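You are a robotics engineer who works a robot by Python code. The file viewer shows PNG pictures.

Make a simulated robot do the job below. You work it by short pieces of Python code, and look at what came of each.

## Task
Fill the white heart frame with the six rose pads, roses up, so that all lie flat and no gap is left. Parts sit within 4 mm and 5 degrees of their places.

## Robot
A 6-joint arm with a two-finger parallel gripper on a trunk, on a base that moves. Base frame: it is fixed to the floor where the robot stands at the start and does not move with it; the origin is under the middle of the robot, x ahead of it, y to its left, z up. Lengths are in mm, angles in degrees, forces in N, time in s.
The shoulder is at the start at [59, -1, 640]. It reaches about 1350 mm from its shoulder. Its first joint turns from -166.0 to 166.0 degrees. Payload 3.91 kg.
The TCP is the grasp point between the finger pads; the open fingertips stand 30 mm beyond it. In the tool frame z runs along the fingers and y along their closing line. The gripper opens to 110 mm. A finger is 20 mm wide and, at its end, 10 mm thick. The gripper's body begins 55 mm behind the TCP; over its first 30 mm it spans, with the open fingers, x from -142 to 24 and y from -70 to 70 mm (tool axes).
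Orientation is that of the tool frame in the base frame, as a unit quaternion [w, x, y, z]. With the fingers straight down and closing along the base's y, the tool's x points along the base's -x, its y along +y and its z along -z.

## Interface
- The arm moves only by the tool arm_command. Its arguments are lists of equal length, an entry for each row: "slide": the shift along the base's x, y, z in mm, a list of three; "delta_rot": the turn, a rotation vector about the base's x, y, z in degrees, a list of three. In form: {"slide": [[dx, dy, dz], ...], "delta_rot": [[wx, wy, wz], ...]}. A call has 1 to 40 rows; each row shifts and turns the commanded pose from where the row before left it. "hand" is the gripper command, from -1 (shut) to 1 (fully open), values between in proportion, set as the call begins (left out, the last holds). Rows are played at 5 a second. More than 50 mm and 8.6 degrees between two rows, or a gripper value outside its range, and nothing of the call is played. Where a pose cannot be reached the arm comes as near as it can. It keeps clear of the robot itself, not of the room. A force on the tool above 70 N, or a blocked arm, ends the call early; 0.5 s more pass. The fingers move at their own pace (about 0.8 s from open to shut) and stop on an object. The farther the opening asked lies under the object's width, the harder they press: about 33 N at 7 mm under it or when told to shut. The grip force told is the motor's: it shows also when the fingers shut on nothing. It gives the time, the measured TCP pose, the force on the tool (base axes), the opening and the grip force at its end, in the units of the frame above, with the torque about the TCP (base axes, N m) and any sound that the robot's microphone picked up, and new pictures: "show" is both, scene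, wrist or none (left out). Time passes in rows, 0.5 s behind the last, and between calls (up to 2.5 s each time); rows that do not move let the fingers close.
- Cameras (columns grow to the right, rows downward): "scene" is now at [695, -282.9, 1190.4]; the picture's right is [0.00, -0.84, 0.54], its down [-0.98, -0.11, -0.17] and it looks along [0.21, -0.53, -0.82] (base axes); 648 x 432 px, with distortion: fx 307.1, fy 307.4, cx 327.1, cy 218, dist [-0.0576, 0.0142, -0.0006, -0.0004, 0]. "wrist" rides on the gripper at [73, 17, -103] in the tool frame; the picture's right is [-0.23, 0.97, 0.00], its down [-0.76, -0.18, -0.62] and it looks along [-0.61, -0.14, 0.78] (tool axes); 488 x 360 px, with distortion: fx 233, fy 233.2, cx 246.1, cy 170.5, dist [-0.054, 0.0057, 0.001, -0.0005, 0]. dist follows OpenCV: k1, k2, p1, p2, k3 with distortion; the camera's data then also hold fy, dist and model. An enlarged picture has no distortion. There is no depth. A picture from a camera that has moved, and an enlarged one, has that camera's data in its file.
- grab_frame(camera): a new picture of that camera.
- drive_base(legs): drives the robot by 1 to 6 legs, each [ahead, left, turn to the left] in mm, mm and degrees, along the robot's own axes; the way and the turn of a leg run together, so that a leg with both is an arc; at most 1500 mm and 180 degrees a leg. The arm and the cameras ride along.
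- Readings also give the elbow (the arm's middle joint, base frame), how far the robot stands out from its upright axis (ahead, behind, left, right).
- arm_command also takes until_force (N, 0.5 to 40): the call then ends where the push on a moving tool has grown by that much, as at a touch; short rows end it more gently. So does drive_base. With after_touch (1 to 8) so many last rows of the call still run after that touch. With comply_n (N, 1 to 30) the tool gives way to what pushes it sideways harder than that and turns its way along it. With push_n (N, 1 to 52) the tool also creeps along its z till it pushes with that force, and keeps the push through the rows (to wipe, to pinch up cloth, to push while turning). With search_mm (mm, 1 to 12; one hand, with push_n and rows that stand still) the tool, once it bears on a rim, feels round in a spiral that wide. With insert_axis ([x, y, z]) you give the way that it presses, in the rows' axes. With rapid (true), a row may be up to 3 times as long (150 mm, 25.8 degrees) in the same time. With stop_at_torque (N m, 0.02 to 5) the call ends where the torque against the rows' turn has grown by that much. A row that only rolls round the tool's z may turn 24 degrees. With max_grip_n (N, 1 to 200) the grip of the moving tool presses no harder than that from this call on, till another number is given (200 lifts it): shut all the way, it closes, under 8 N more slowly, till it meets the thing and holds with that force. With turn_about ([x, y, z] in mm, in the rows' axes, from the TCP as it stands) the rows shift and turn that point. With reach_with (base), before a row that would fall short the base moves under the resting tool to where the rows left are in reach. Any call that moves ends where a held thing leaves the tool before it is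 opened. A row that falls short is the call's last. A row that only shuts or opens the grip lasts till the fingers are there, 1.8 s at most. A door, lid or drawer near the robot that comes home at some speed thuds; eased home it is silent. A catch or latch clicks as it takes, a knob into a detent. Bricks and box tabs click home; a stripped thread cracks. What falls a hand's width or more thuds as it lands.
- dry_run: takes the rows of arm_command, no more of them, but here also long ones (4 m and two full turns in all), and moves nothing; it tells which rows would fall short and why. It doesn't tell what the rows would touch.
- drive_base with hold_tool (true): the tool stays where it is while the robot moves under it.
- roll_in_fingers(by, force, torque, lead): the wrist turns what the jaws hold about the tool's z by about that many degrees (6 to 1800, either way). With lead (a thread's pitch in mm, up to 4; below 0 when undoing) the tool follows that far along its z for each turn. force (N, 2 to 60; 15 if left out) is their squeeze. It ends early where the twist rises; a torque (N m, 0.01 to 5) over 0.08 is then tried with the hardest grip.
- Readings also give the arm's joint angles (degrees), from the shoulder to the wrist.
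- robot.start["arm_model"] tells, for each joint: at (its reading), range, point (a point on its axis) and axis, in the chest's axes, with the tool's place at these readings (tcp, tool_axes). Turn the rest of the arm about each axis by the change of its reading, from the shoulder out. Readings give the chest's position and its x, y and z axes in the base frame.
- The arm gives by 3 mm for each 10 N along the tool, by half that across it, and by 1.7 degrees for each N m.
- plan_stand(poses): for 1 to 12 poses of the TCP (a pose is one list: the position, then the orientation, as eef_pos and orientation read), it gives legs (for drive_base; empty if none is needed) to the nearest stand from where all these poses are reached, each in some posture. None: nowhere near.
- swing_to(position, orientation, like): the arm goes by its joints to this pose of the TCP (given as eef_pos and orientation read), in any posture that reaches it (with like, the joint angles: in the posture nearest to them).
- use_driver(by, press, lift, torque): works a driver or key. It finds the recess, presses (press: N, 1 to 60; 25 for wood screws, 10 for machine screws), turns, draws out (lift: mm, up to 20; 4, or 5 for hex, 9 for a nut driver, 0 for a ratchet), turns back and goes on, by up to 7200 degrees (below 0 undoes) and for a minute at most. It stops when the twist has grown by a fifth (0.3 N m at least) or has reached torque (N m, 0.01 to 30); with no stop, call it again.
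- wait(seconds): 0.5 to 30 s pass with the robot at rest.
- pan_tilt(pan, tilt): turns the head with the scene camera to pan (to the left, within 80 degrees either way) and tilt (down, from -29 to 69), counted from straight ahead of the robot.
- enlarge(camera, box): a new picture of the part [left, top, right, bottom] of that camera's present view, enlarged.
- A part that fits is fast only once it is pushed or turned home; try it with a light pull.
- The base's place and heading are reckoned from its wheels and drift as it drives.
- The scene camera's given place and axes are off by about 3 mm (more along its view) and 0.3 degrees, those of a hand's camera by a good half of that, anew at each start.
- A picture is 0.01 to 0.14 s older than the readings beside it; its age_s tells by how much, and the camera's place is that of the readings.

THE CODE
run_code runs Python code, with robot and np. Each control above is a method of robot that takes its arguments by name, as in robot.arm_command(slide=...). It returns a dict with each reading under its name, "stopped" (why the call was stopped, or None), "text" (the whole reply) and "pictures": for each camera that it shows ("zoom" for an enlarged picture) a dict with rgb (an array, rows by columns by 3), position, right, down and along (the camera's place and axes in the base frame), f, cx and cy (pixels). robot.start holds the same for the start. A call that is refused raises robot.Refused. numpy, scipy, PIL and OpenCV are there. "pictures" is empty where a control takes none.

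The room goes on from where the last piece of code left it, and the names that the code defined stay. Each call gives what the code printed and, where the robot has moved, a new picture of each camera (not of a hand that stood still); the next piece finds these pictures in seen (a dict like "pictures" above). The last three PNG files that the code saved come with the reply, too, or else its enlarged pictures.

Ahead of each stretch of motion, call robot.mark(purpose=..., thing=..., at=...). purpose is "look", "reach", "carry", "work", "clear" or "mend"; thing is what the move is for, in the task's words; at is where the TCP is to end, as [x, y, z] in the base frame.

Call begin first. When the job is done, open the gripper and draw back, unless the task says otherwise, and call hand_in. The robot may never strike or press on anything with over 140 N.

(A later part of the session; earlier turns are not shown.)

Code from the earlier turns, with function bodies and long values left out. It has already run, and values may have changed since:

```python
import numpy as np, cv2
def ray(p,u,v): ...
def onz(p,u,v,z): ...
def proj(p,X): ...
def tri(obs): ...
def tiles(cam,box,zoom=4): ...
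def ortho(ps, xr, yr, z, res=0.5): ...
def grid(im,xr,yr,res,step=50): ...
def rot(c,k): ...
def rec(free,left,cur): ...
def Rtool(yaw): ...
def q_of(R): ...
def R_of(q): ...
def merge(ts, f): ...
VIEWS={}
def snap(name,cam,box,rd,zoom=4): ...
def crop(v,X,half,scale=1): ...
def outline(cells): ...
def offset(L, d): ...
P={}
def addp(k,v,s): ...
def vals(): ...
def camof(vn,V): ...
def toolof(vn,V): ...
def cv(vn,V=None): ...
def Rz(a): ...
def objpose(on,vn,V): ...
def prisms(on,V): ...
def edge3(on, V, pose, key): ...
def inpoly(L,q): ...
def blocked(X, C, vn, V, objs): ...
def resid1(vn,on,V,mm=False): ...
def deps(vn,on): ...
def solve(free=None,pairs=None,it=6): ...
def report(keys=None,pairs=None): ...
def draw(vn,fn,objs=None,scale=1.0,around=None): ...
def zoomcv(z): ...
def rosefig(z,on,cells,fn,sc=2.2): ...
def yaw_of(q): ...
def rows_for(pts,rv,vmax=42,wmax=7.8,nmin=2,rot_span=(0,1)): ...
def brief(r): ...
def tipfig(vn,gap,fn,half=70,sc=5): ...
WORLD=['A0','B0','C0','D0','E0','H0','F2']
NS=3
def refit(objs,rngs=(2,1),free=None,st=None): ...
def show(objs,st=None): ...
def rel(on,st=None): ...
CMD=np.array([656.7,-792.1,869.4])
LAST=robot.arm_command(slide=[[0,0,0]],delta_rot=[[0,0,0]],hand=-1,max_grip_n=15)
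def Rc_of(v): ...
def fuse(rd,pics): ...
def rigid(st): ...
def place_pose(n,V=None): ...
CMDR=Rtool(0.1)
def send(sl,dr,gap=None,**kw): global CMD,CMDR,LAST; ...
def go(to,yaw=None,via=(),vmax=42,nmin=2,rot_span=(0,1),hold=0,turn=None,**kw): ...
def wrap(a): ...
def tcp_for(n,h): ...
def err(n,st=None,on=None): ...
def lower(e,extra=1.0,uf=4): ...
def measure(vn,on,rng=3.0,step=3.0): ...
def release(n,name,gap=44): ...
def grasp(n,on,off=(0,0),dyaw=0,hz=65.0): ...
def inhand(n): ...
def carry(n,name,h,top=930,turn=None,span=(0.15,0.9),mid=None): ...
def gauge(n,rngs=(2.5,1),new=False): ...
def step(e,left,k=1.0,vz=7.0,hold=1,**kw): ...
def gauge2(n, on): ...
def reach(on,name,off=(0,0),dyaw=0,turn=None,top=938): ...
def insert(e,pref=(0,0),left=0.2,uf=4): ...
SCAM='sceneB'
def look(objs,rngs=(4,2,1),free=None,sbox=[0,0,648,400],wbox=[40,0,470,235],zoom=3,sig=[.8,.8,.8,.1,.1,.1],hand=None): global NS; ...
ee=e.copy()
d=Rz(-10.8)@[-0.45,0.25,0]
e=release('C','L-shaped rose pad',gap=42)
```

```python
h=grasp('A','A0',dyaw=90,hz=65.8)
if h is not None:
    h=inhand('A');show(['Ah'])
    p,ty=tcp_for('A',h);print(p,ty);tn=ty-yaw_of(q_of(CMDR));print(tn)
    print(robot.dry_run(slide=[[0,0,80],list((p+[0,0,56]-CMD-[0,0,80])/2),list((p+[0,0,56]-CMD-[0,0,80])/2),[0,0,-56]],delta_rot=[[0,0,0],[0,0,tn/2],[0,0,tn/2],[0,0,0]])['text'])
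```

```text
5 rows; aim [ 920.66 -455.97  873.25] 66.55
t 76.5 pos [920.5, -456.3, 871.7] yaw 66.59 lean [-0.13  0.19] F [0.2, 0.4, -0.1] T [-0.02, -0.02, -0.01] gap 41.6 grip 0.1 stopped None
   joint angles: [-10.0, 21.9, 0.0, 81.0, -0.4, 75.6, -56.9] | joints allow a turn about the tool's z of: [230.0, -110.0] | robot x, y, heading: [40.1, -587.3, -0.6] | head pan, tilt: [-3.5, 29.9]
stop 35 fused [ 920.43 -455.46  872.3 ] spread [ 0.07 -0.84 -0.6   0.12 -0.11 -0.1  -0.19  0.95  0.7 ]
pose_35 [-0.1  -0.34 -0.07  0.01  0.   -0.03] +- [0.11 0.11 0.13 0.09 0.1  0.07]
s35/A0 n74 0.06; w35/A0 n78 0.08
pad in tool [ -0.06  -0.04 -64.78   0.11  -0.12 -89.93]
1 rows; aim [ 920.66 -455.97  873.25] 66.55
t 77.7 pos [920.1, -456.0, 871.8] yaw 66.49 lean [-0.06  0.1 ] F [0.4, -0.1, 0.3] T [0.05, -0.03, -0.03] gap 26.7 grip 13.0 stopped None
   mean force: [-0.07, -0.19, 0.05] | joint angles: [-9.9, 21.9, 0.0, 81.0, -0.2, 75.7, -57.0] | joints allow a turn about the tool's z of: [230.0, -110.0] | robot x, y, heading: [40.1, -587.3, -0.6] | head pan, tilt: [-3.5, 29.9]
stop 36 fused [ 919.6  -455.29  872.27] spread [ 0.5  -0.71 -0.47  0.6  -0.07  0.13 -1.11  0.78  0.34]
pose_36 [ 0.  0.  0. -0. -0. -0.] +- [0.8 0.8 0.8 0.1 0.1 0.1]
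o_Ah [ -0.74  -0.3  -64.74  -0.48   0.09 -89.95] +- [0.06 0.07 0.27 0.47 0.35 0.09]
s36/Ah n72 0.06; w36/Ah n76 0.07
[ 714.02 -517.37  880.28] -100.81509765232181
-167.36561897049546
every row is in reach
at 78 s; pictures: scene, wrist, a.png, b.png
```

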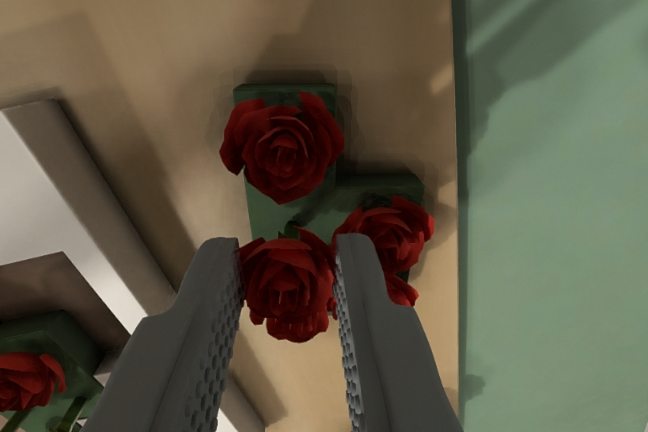

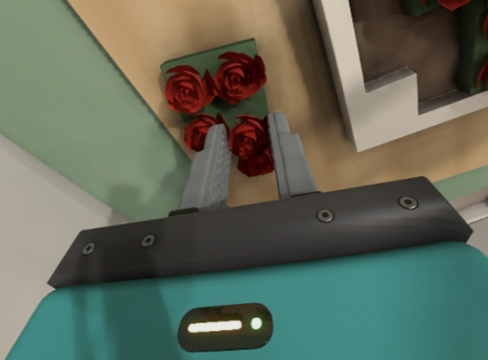

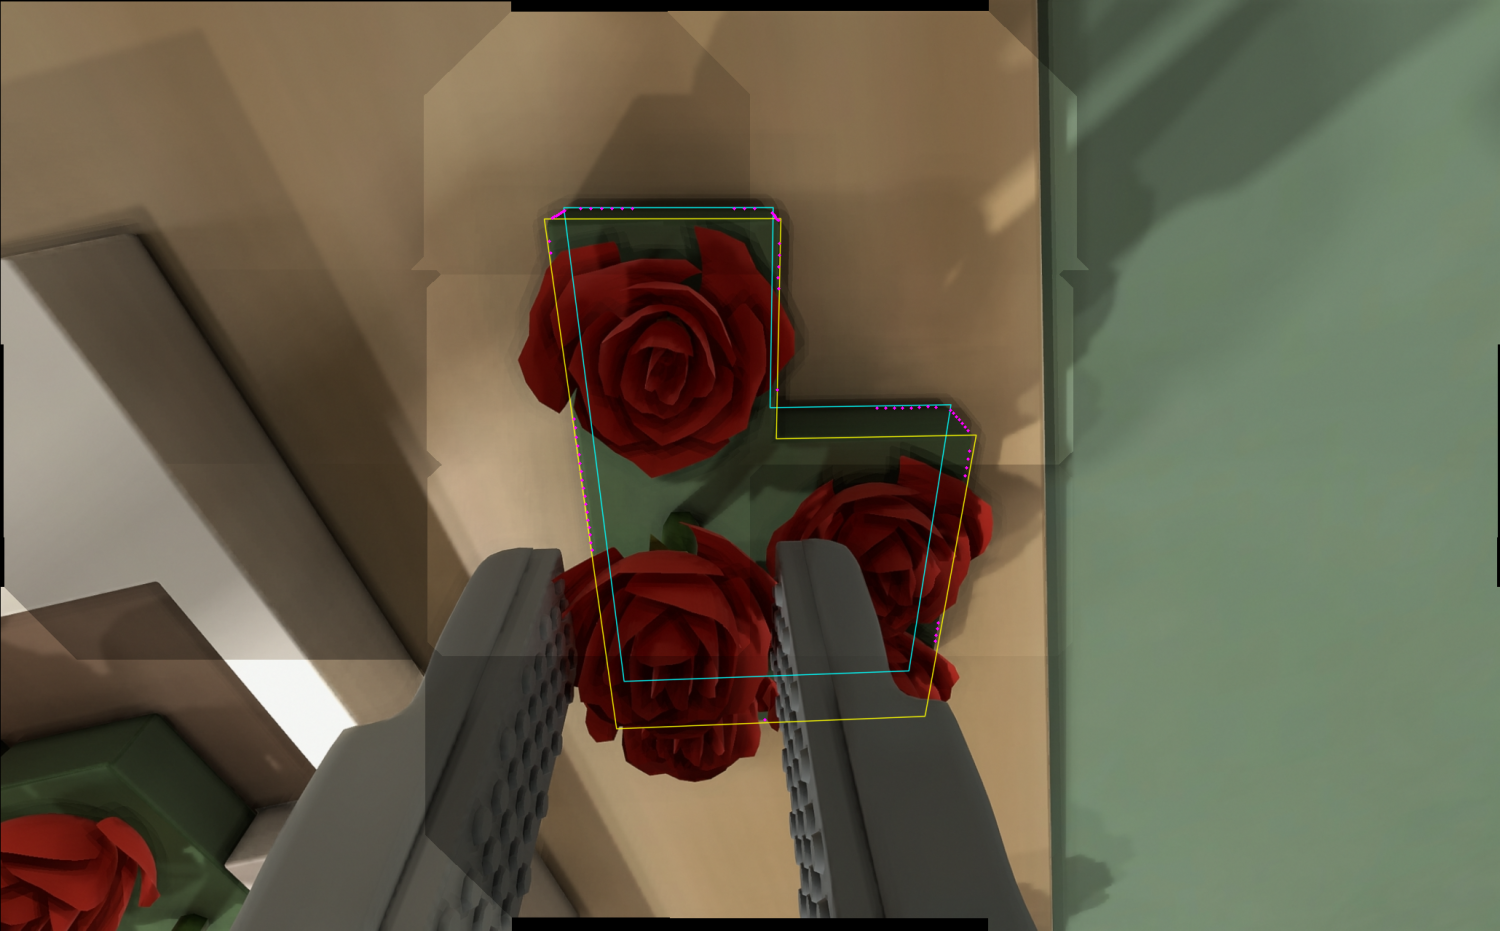

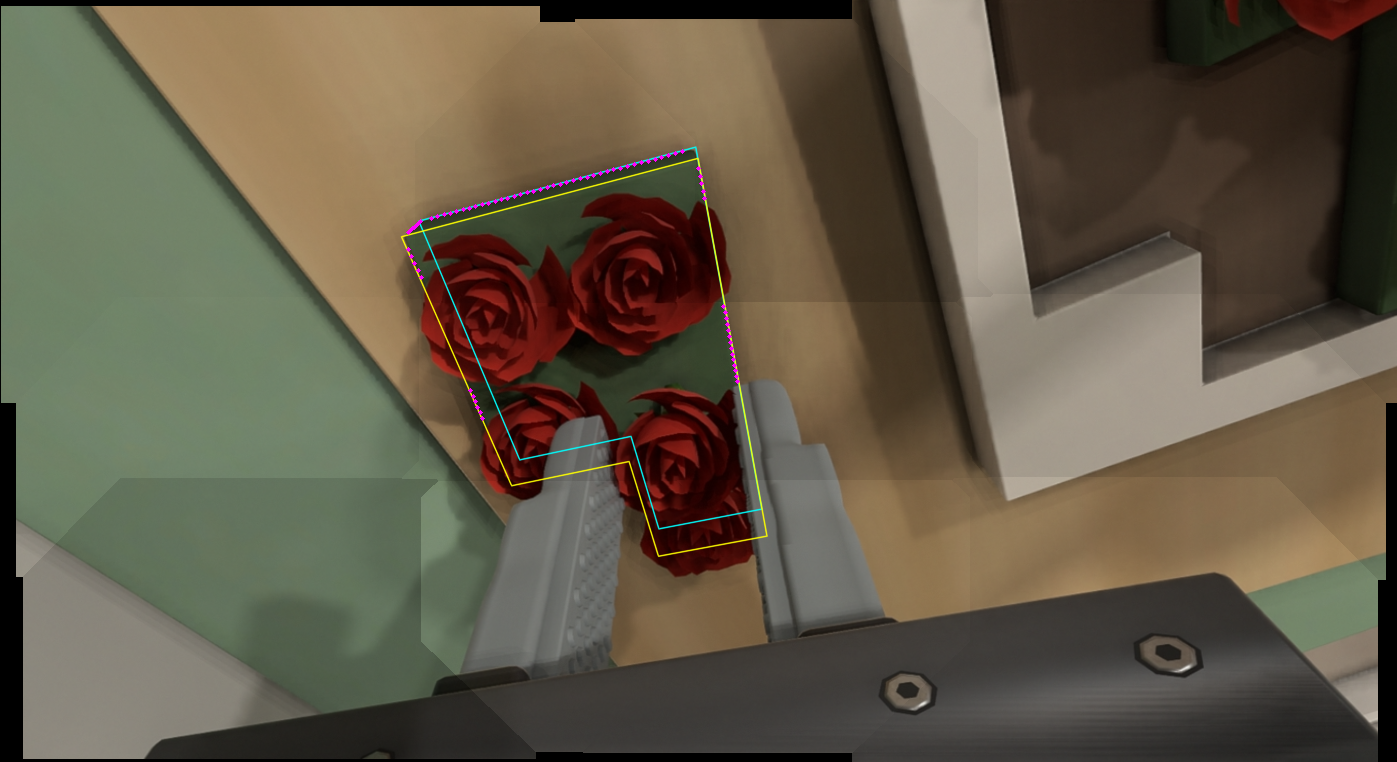

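```python
r=carry('A','P-shaped rose pad',h,top=958,turn=tn,span=(0.17,0.95))
def gauge_new(n,cam):
    global SCAM
    addp('cam_'+cam,P['cam_scene'][0],[3,3,1,.15,.15,.15]);SCAM=cam;on=n+'h1';addp('o_'+on,P['o_'+n+'h'][0],[.6,.6,.6,1,1,1])
    st=look(['H0'],rngs=(6,5,4,3,2),free=['cam_'+cam],hand=on,wbox=[0,0,488,235],sig=[1.5,1.5,1.5,.15,.15,.15])
    refit(['H0',on],rngs=(2,1,1),free=['cam_'+cam,'o_'+on])
    e=err(n,on=on);print('true tcp - aim',toolof('s'+st,vals())[0]-CMD);show(['H0',on]+[o for o in WORLD if o[1]=='1']);return e
e=gauge_new('A','sceneC')
```

```text
place [ 714.02 -517.37  880.28] -100.81509765232181
37 rows; aim [ 714.02 -517.37  936.28] -100.82
t 85.2 pos [716.0, -516.6, 936.2] yaw -100.87 lean [0.18 0.15] F [0.0, 1.2, -0.1] T [0.0, 0.01, 0.0] gap 26.7 grip 12.9 stopped None
   mean force: [0.07, 0.25, -0.1] | joint angles: [-7.4, 0.8, 0.0, 102.3, -0.3, 75.9, 108.0] | joints allow a turn about the tool's z of: [60.0, -280.0] | robot x, y, heading: [40.1, -587.3, -0.6] | head pan, tilt: [-3.5, 29.9]
stop 37 fused [ 715.08 -517.33  936.58] spread [ 0.92  0.73 -0.38 -0.06  0.64 -0.48 -0.87 -1.37  0.86]
pose_37 [ 0.28 -0.09 -0.1  -0.    0.01  0.05] +- [0.34 0.36 0.21 0.1  0.1  0.08]
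cam_sceneC [-0.31 -2.82 -3.58  0.11  0.13 -0.24] +- [0.41 0.59 0.3  0.12 0.11 0.1 ]
s37/H0 n244 0.01; w37/H0 n160 0.02
pose_37 [ 0.49 -0.11 -0.04  0.01  0.06  0.05] +- [0.28 0.21 0.18 0.09 0.09 0.07]
cam_sceneC [-0.32 -2.78 -3.48  0.1   0.13 -0.26] +- [0.24 0.25 0.25 0.07 0.1  0.09]
o_Ah1 [ -0.69  -0.54 -64.9   -0.3    0.2  -90.07] +- [0.15 0.13 0.34 0.48 0.59 0.15]
s37/H0 n246 0.01; s37/Ah1 n66 0.03; w37/H0 n164 0.02; w37/Ah1 n43 0.03
A to go (base xyz, yaw) [ -1.16   0.25 -56.1    0.18] in frame axes [ -1.2    0.01 -56.1 ] pad lean [0.4  0.01]
true tcp - aim [ 1.55 -0.07  0.26]
at 85 s; pictures: scene, wrist, a.png, b.png
```

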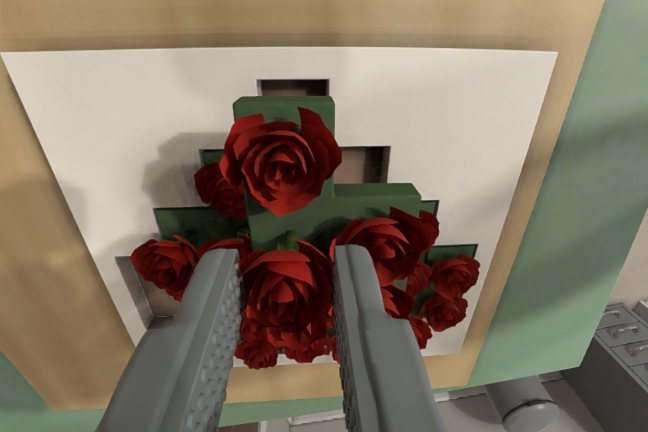

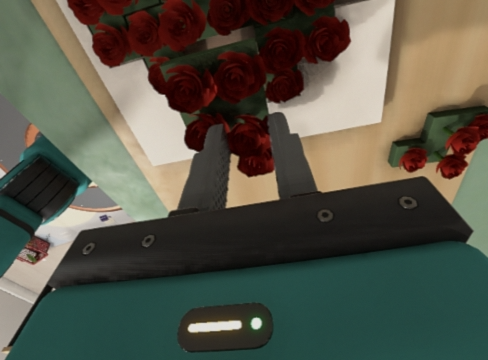

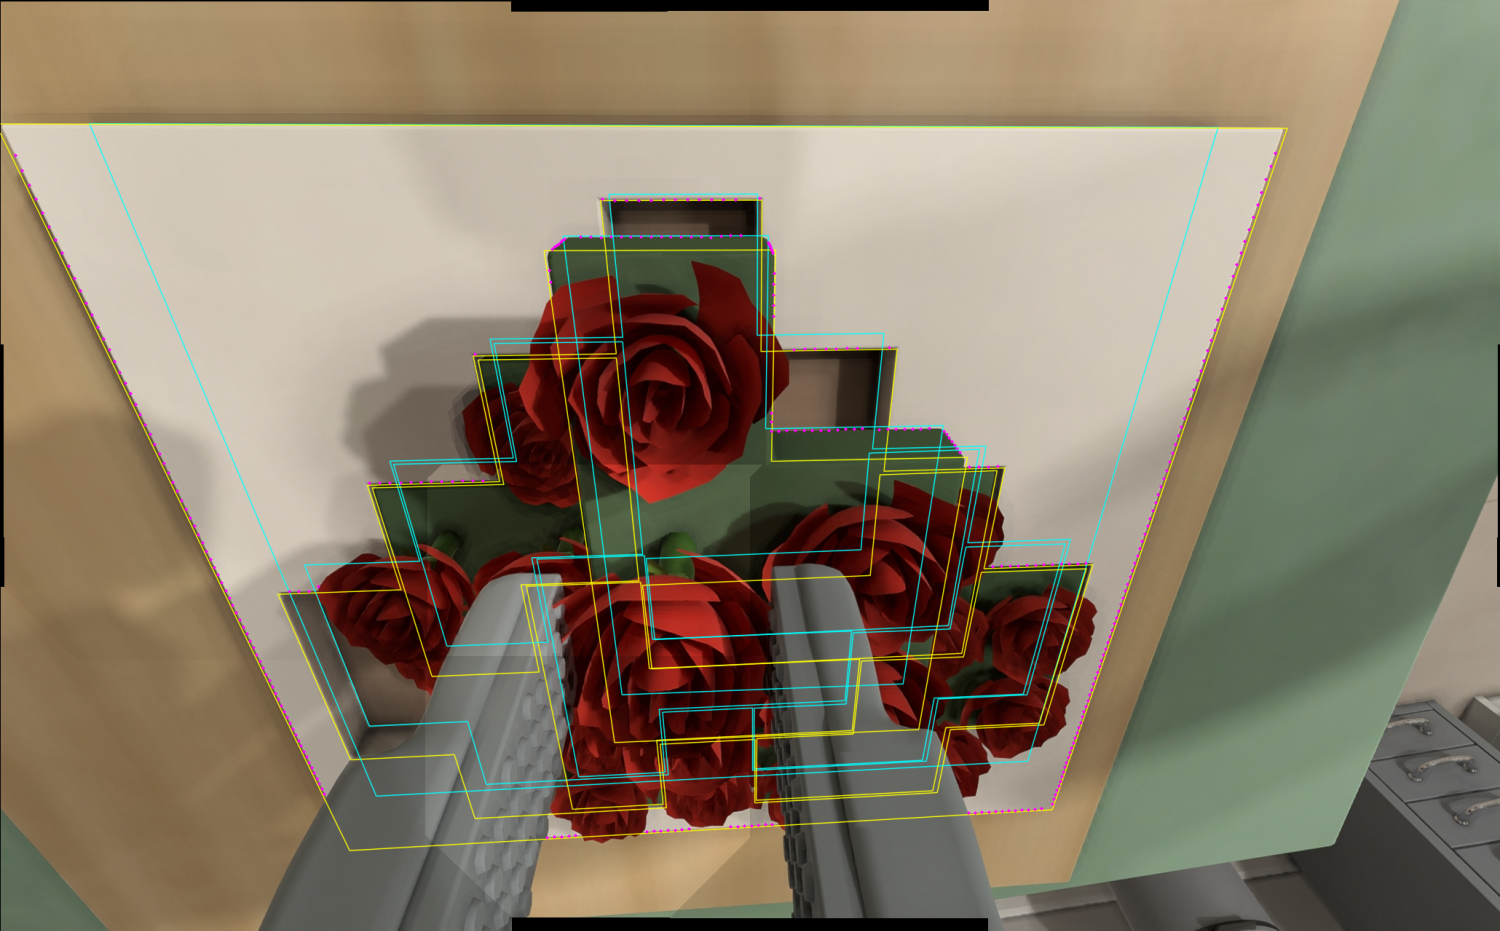

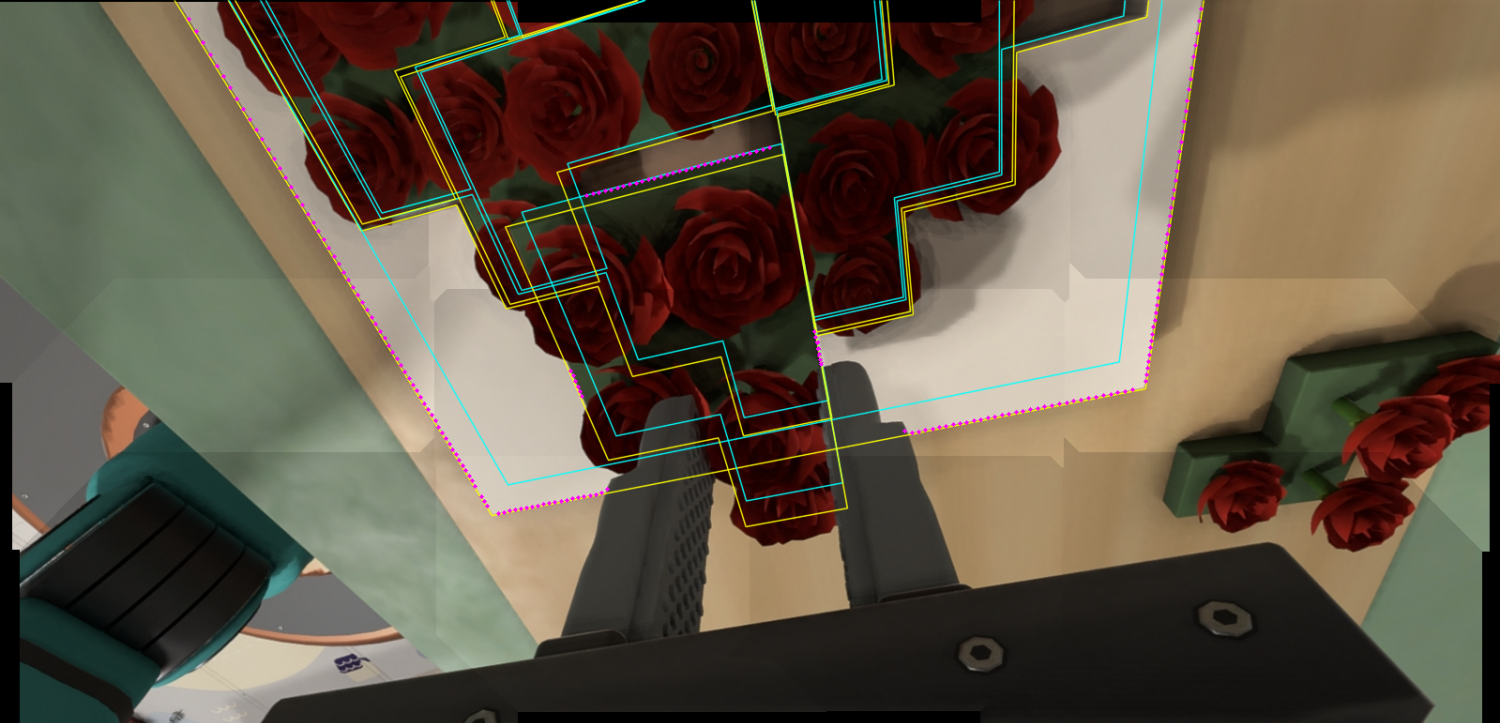

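```python
r=step(e,16.5,k=0.45,vz=10,hold=2,until_force=5)
e=gauge2('A','Ah1')
```

```text
8 rows; aim [ 713.5  -517.26  896.67] -100.73
t 87.5 pos [714.5, -516.2, 896.9] yaw -100.71 lean [0.26 0.22] F [0.3, -0.5, -0.3] T [0.01, 0.01, 0.02] gap 26.7 grip 13.0 stopped None
   mean force: [-0.08, 0.15, -0.81] | joint angles: [-7.5, 1.4, 0.0, 105.8, -0.3, 71.7, 108.0] | joints allow a turn about the tool's z of: [60.0, -280.0] | robot x, y, heading: [40.1, -587.3, -0.6] | head pan, tilt: [-3.5, 29.9]
stop 38 fused [ 713.89 -517.05  896.55] spread [ 0.61  0.85  0.35 -0.09  0.97 -0.48 -0.53 -1.83  0.13]
pose_38 [ 0.22  0.22  0.04  0.02 -0.04 -0.03] +- [0.16 0.1  0.08 0.06 0.05 0.04]
s38/H0 n187 0.03; w38/H0 n156 0.04
A to go (base xyz, yaw) [  0.23  -0.36 -16.16   0.17] in frame axes [  0.29  -0.32 -16.16] pad lean [0.33 0.  ]
true tcp - aim [ 0.61  0.43 -0.08]
at 88 s; pictures: scene, wrist, a.png, b.png
```

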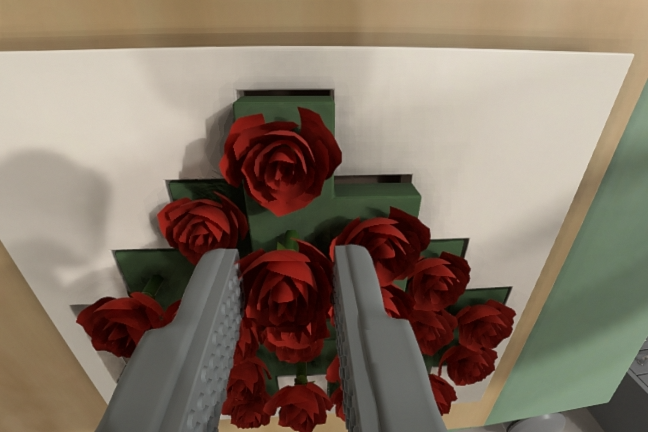

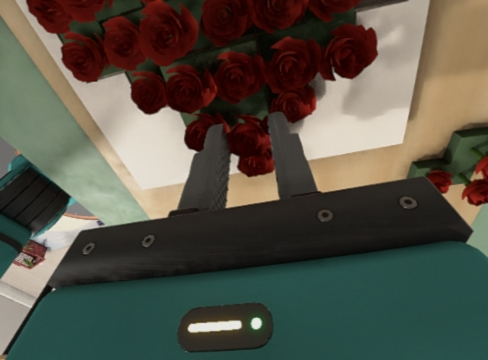

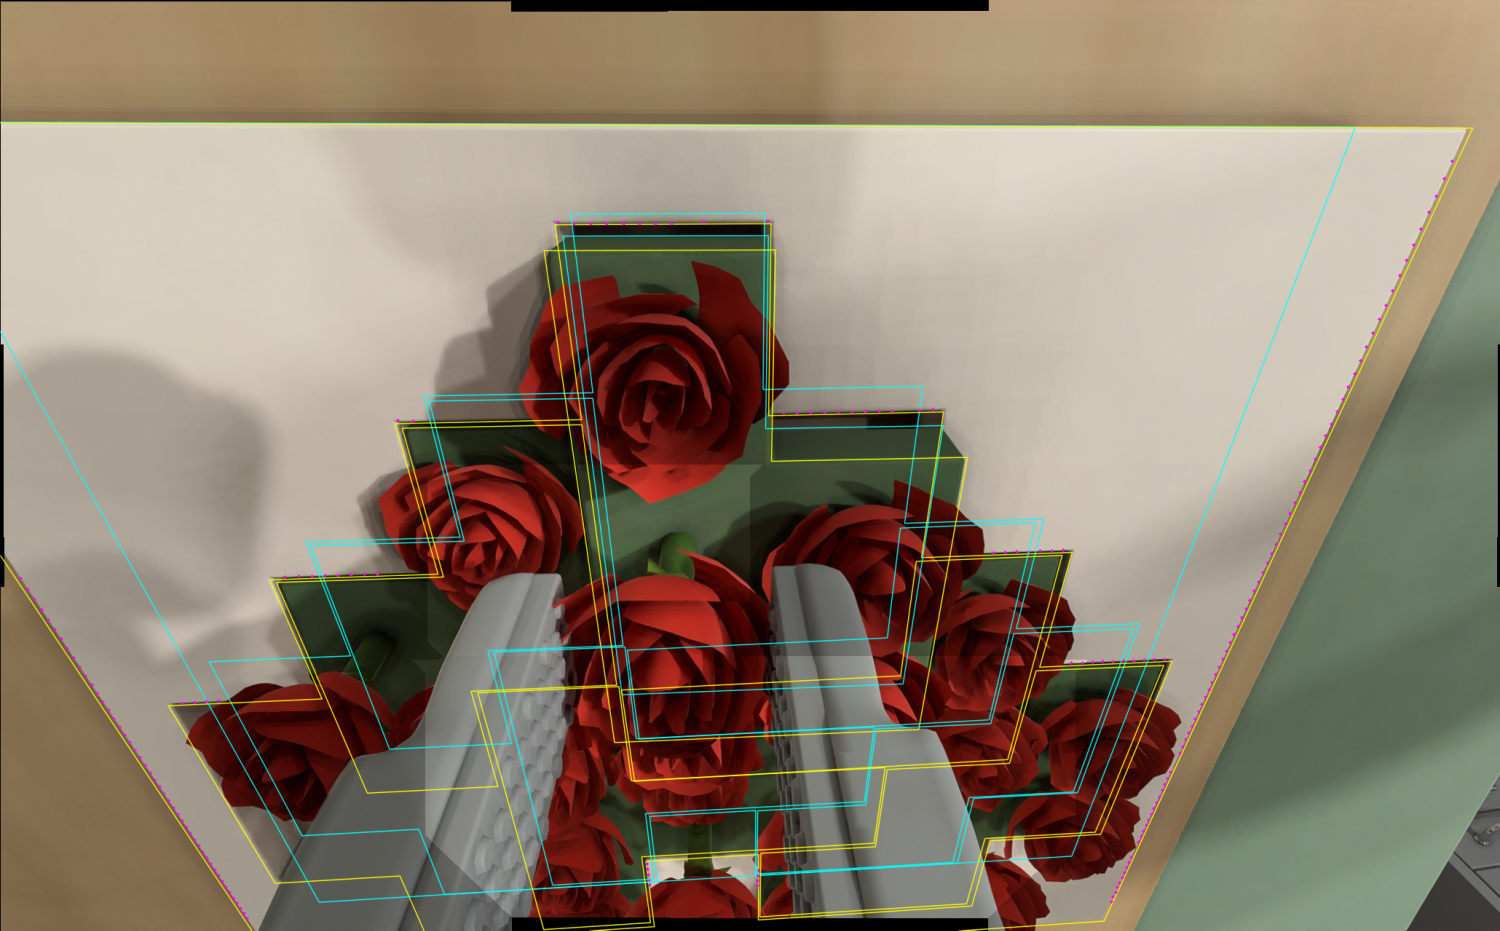

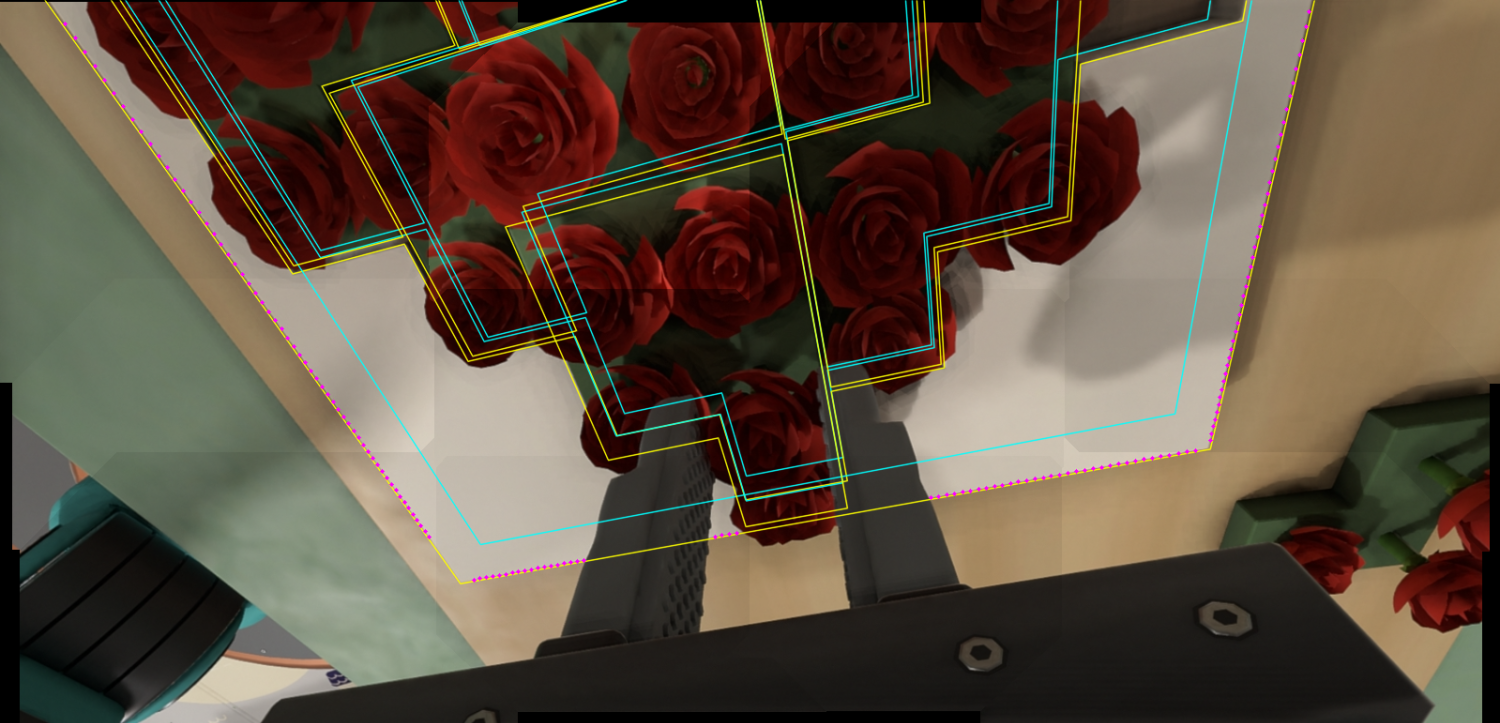

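```python
BM=np.array([0.8,0.2,-0.2])
r=insert(e,pref=(0.15,0.15),left=0.0)
e=gauge2('A','Ah1')
```

```text
9 rows; aim [ 713.81 -517.38  880.58] -100.56
t 89.6 pos [712.9, -518.3, 880.6] yaw -100.71 lean [-0.07  0.09] F [1.1, 2.1, 2.5] T [0.06, -0.07, 0.01] gap 26.7 grip 12.6 stopped None
   joint angles: [-7.3, 1.7, 0.0, 107.3, -0.2, 69.8, 107.7] | joints allow a turn about the tool's z of: [60.0, -280.0] | robot x, y, heading: [40.1, -587.3, -0.6] | head pan, tilt: [-3.5, 29.9]
stop 39 fused [ 712.63 -517.78  880.49] spread [ 0.27 -0.52  0.11  0.58  0.41 -0.33 -0.85  0.11  0.22]
pose_39 [ 0.87 -0.34  0.15  0.   -0.06 -0.01] +- [0.19 0.09 0.07 0.06 0.05 0.05]
s39/H0 n151 0.02; w39/H0 n161 0.03
A to go (base xyz, yaw) [ 0.58  0.82 -0.21  0.1 ] in frame axes [ 0.42  0.91 -0.21] pad lean [ 0.13 -0.14]
true tcp - aim [-0.31 -0.74  0.07]
at 90 s; pictures: scene, wrist, a.png, b.png
```

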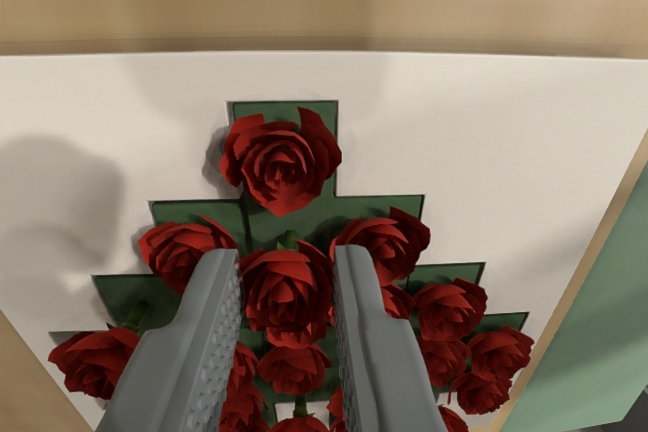

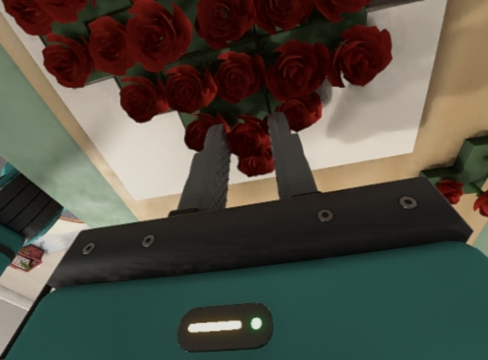

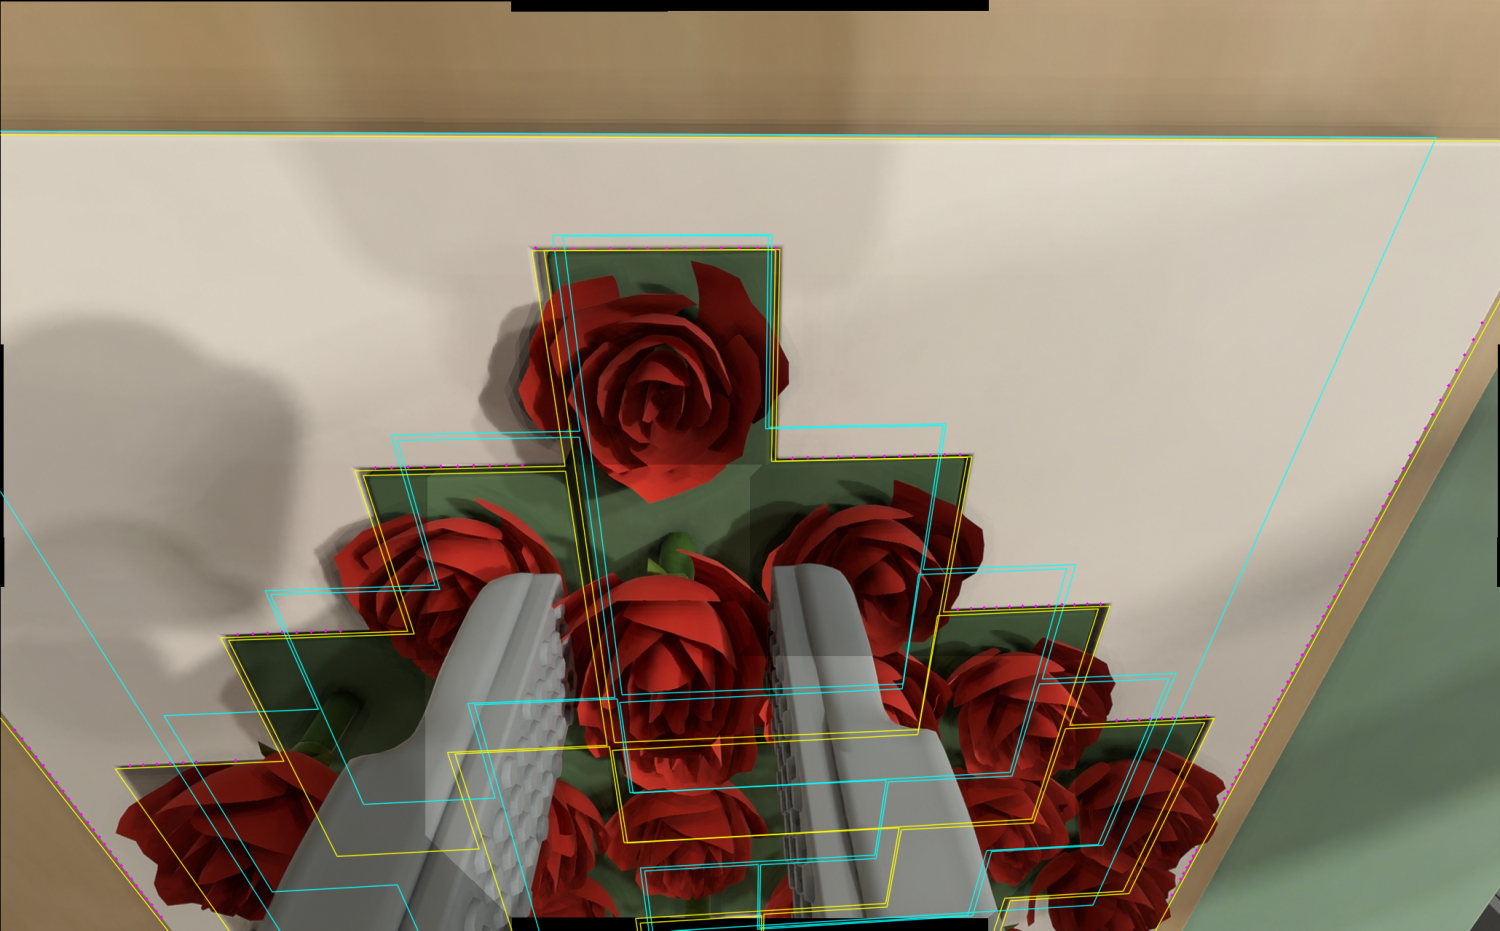

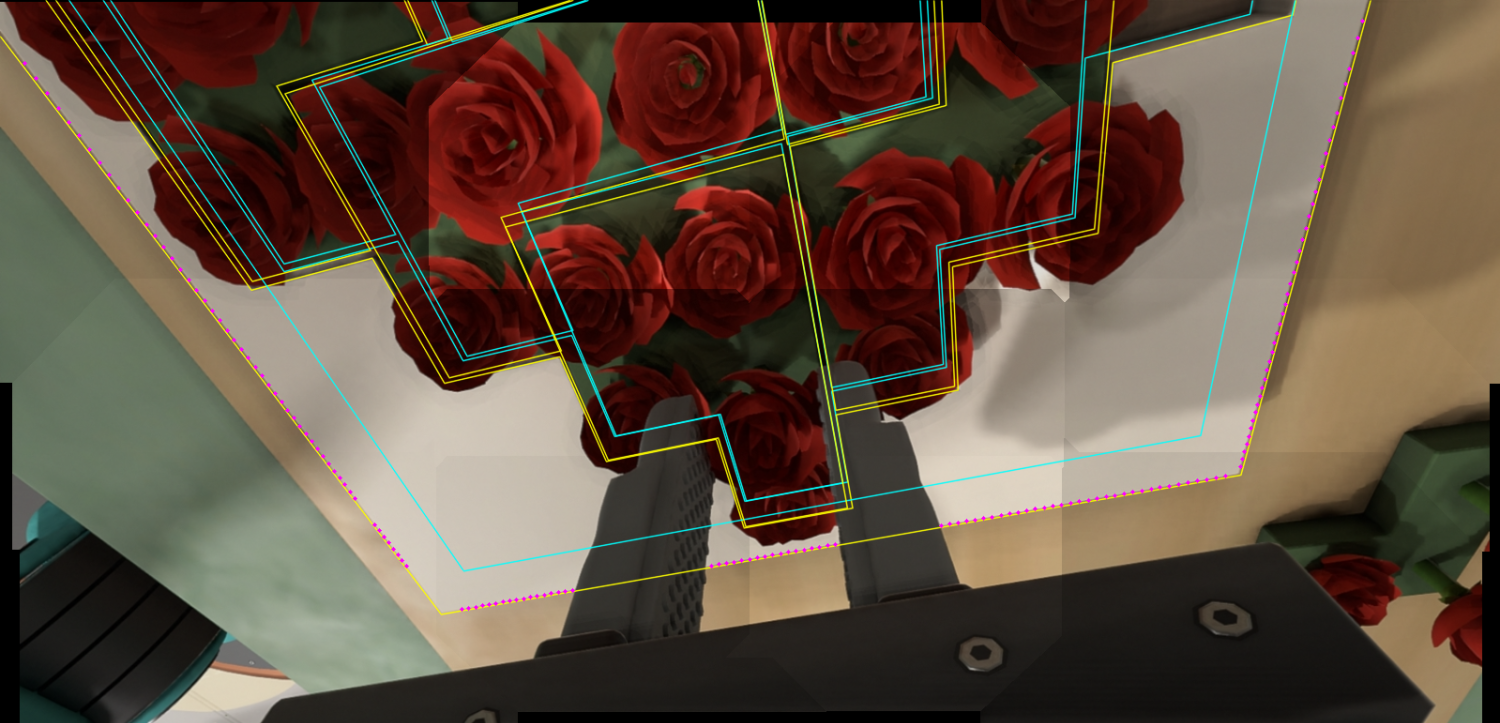

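```python
e=release('A','P-shaped rose pad',gap=42)
reach('B0','S-shaped rose pad',off=(0,-16),dyaw=-90)
```

```text
1 rows; aim [ 713.81 -517.38  880.58] -100.56
t 90.2 pos [713.4, -519.9, 880.3] yaw -100.71 lean [0. 0.] F [1.3, -0.3, -0.2] T [0.0, -0.02, 0.0] gap 41.7 grip 0.0 stopped None
   mean force: [0.29, 0.86, 0.64] | joint angles: [-7.2, 1.7, 0.0, 107.3, -0.2, 69.8, 107.7] | joints allow a turn about the tool's z of: [60.0, -280.0] | robot x, y, heading: [40.0, -587.3, -0.6] | head pan, tilt: [-3.5, 29.9]
stop 40 fused [ 712.93 -519.27  880.76] spread [ 0.47 -0.63 -0.46  0.1   1.02 -0.59 -0.58 -0.39  1.05]
pose_40 [ 0.43  0.33 -0.24 -0.07 -0.03 -0.06] +- [0.12 0.07 0.07 0.06 0.04 0.04]
o_A1 [ 713.33 -517.36  169.11] +- [0.19 0.16 0.27]
s40/H0 n155 0.12; s40/F1 n2 0.23; s40/E1 n5 0.30; s40/D1 n24 0.14; s40/A1 n17 0.02; w40/H0 n128 0.07; w40/E1 n13 0.04; w40/D1 n6 0.07; w40/C1 n2 0.48; w40/A1 n1 0.02
A to go (base xyz, yaw) [0.54 0.76 0.   0.13] in frame axes [0.39 0.85 0.  ] pad lean [ 0. -0.]
11 rows; aim [ 890.42 -657.91  903.37] -104.10
t 93.2 pos [889.4, -657.2, 902.3] yaw -103.97 lean [0.41 0.03] F [0.3, -0.7, -0.1] T [0.02, -0.02, 0.02] gap 41.7 grip 0.0 stopped None
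   joint angles: [4.6, 17.8, 0.0, 83.9, 0.0, 77.3, 99.1] | joints allow a turn about the tool's z of: [70.0, -270.0] | robot x, y, heading: [40.1, -587.3, -0.6] | head pan, tilt: [-3.5, 29.9]
stop 41 fused [ 889.17 -657.41  902.77] spread [ 0.23  0.21 -0.47  0.38  0.69 -0.47 -0.62 -0.9   0.94]
pose_41 [ 0.73 -0.29 -0.31 -0.   -0.03  0.  ] +- [0.19 0.2  0.14 0.1  0.09 0.09]
o_B0 [ 894.29 -642.38  -14.09] +- [0.13 0.12 0.11]
s41/B0 n99 0.03; w41/B0 n112 0.03
pad in tool [-16.2    0.99 -95.03   0.27   0.19  89.93]
at 93 s; pictures: scene, wrist, a.png, b.png
```

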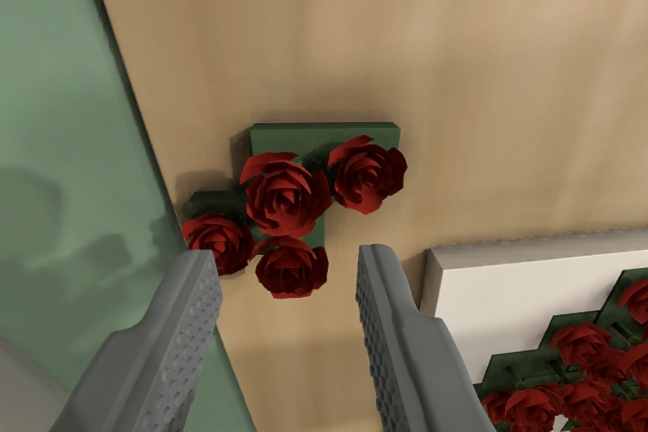

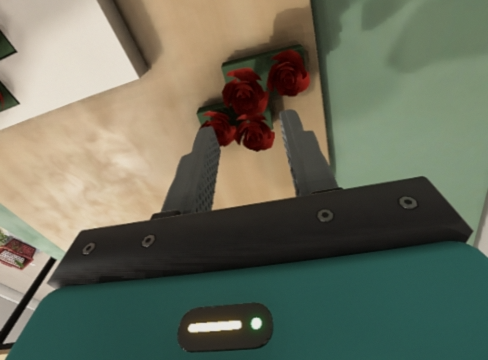

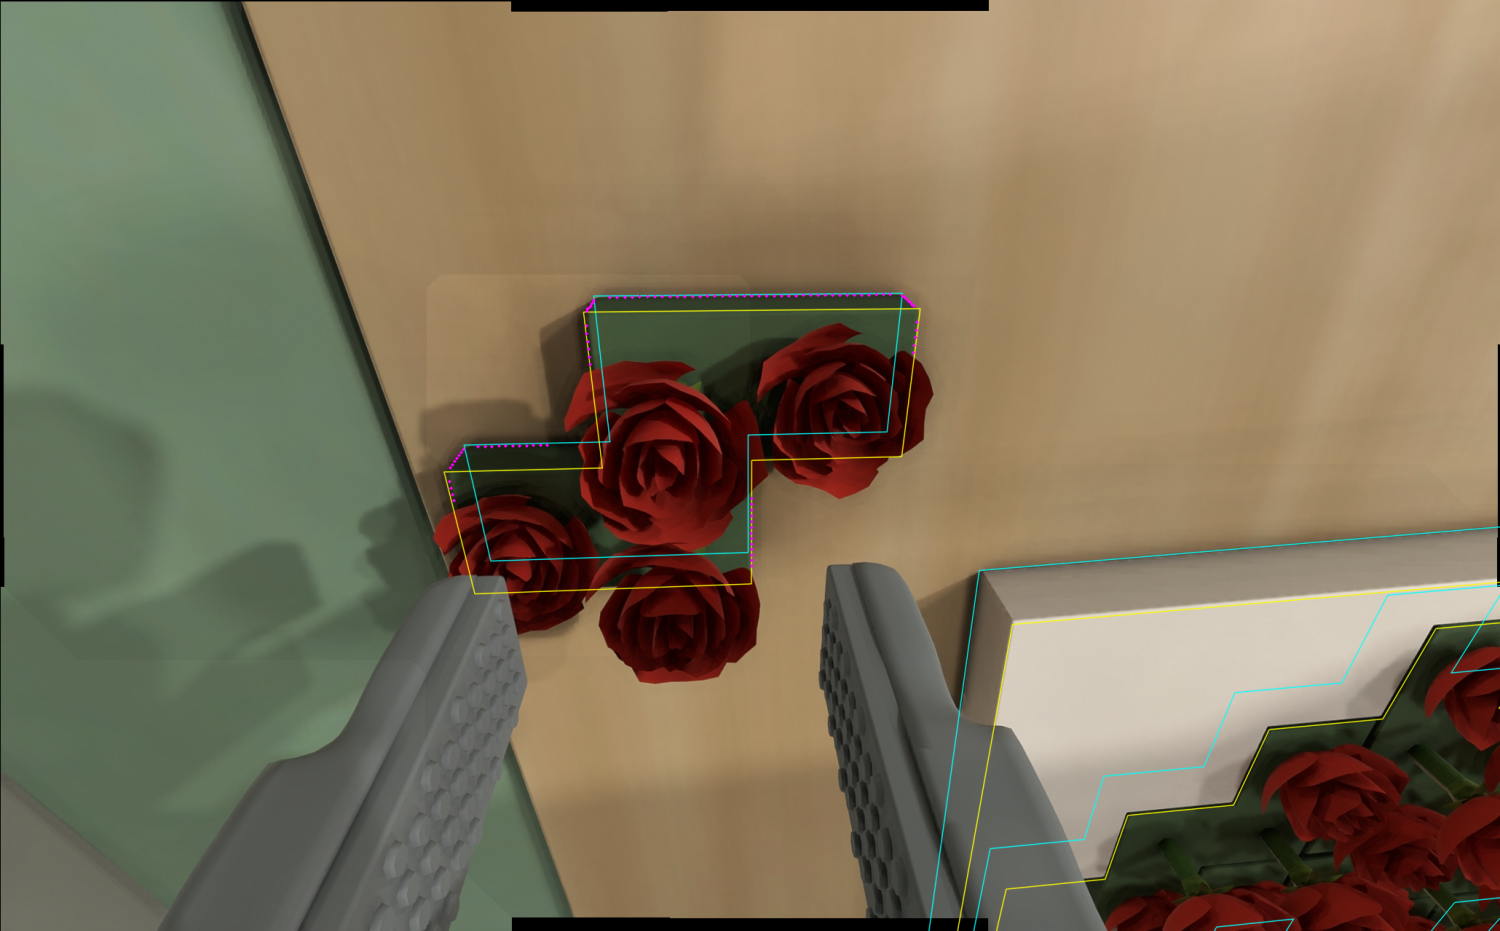

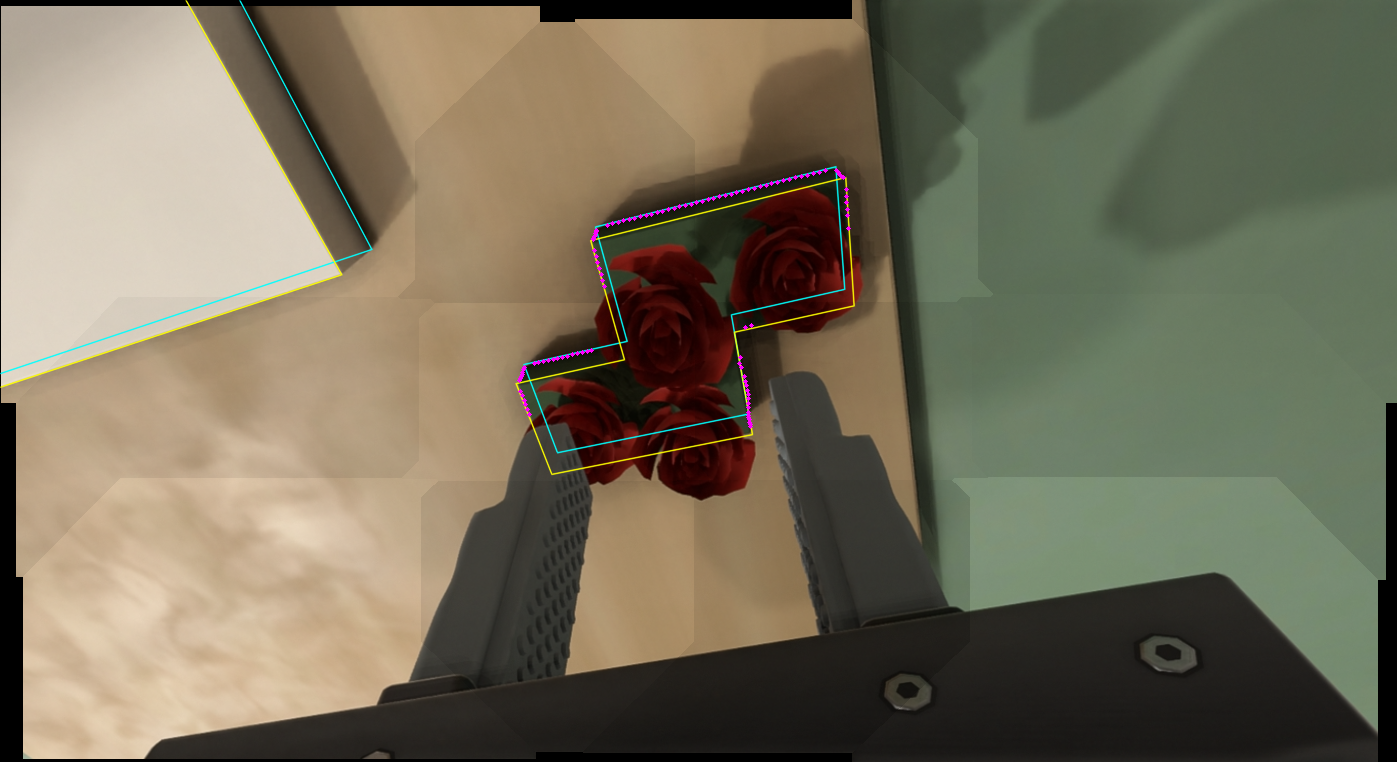

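```python
h=grasp('B','B0',off=(0,-16),dyaw=-90,hz=66)
if h is not None:
    h=inhand('B');show(['Bh']);print(tcp_for('B',h))
```

```text
5 rows; aim [ 890.66 -658.    873.37] -104.09
t 95.0 pos [890.3, -656.9, 873.8] yaw -104.06 lean [0.43 0.19] F [-0.8, -0.3, 0.6] T [0.04, -0.01, -0.01] gap 41.7 grip 0.1 stopped None
   joint angles: [4.6, 18.4, 0.0, 86.1, 0.0, 74.6, 99.0] | joints allow a turn about the tool's z of: [70.0, -270.0] | robot x, y, heading: [40.1, -587.3, -0.6] | head pan, tilt: [-3.5, 29.9]
stop 42 fused [ 890.19 -658.37  873.57] spread [ 0.11  1.47  0.23  0.31  0.8  -0.42 -0.42 -2.27  0.19]
pose_42 [ 0.53  0.03 -0.19  0.   -0.03  0.05] +- [0.1  0.11 0.09 0.09 0.09 0.06]
s42/B0 n104 0.03; w42/B0 n108 0.04
pad in tool [-16.58  -0.1  -65.95   0.27   0.22  89.95]
1 rows; aim [ 890.66 -658.    873.37] -104.09
t 96.3 pos [890.0, -656.7, 873.7] yaw -103.97 lean [0.34 0.12] F [-0.7, 0.2, 0.9] T [0.03, -0.02, -0.02] gap 22.4 grip 12.6 stopped None
   mean force: [-0.08, -0.04, -0.07] | joint angles: [4.6, 18.3, 0.0, 86.2, -0.1, 74.5, 99.1] | joints allow a turn about the tool's z of: [70.0, -270.0] | robot x, y, heading: [40.1, -587.3, -0.6] | head pan, tilt: [-3.5, 29.9]
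stop 43 fused [ 889.91 -658.17  873.46] spread [ 0.09  1.47  0.24  0.32  0.81 -0.39 -0.4  -2.28  0.15]
pose_43 [ 0.  0.  0.  0. -0. -0.] +- [0.8 0.8 0.8 0.1 0.1 0.1]
o_Bh [-16.3   -0.27 -65.47  -0.28   0.14  89.96] +- [0.05 0.05 0.11 0.2  0.3  0.07]
s43/Bh n93 0.02; w43/Bh n91 0.03
(array([ 810.74, -437.01,  881.06]), np.float64(-10.72400107719315))
at 96 s; pictures: scene, wrist, a.png, b.png
```

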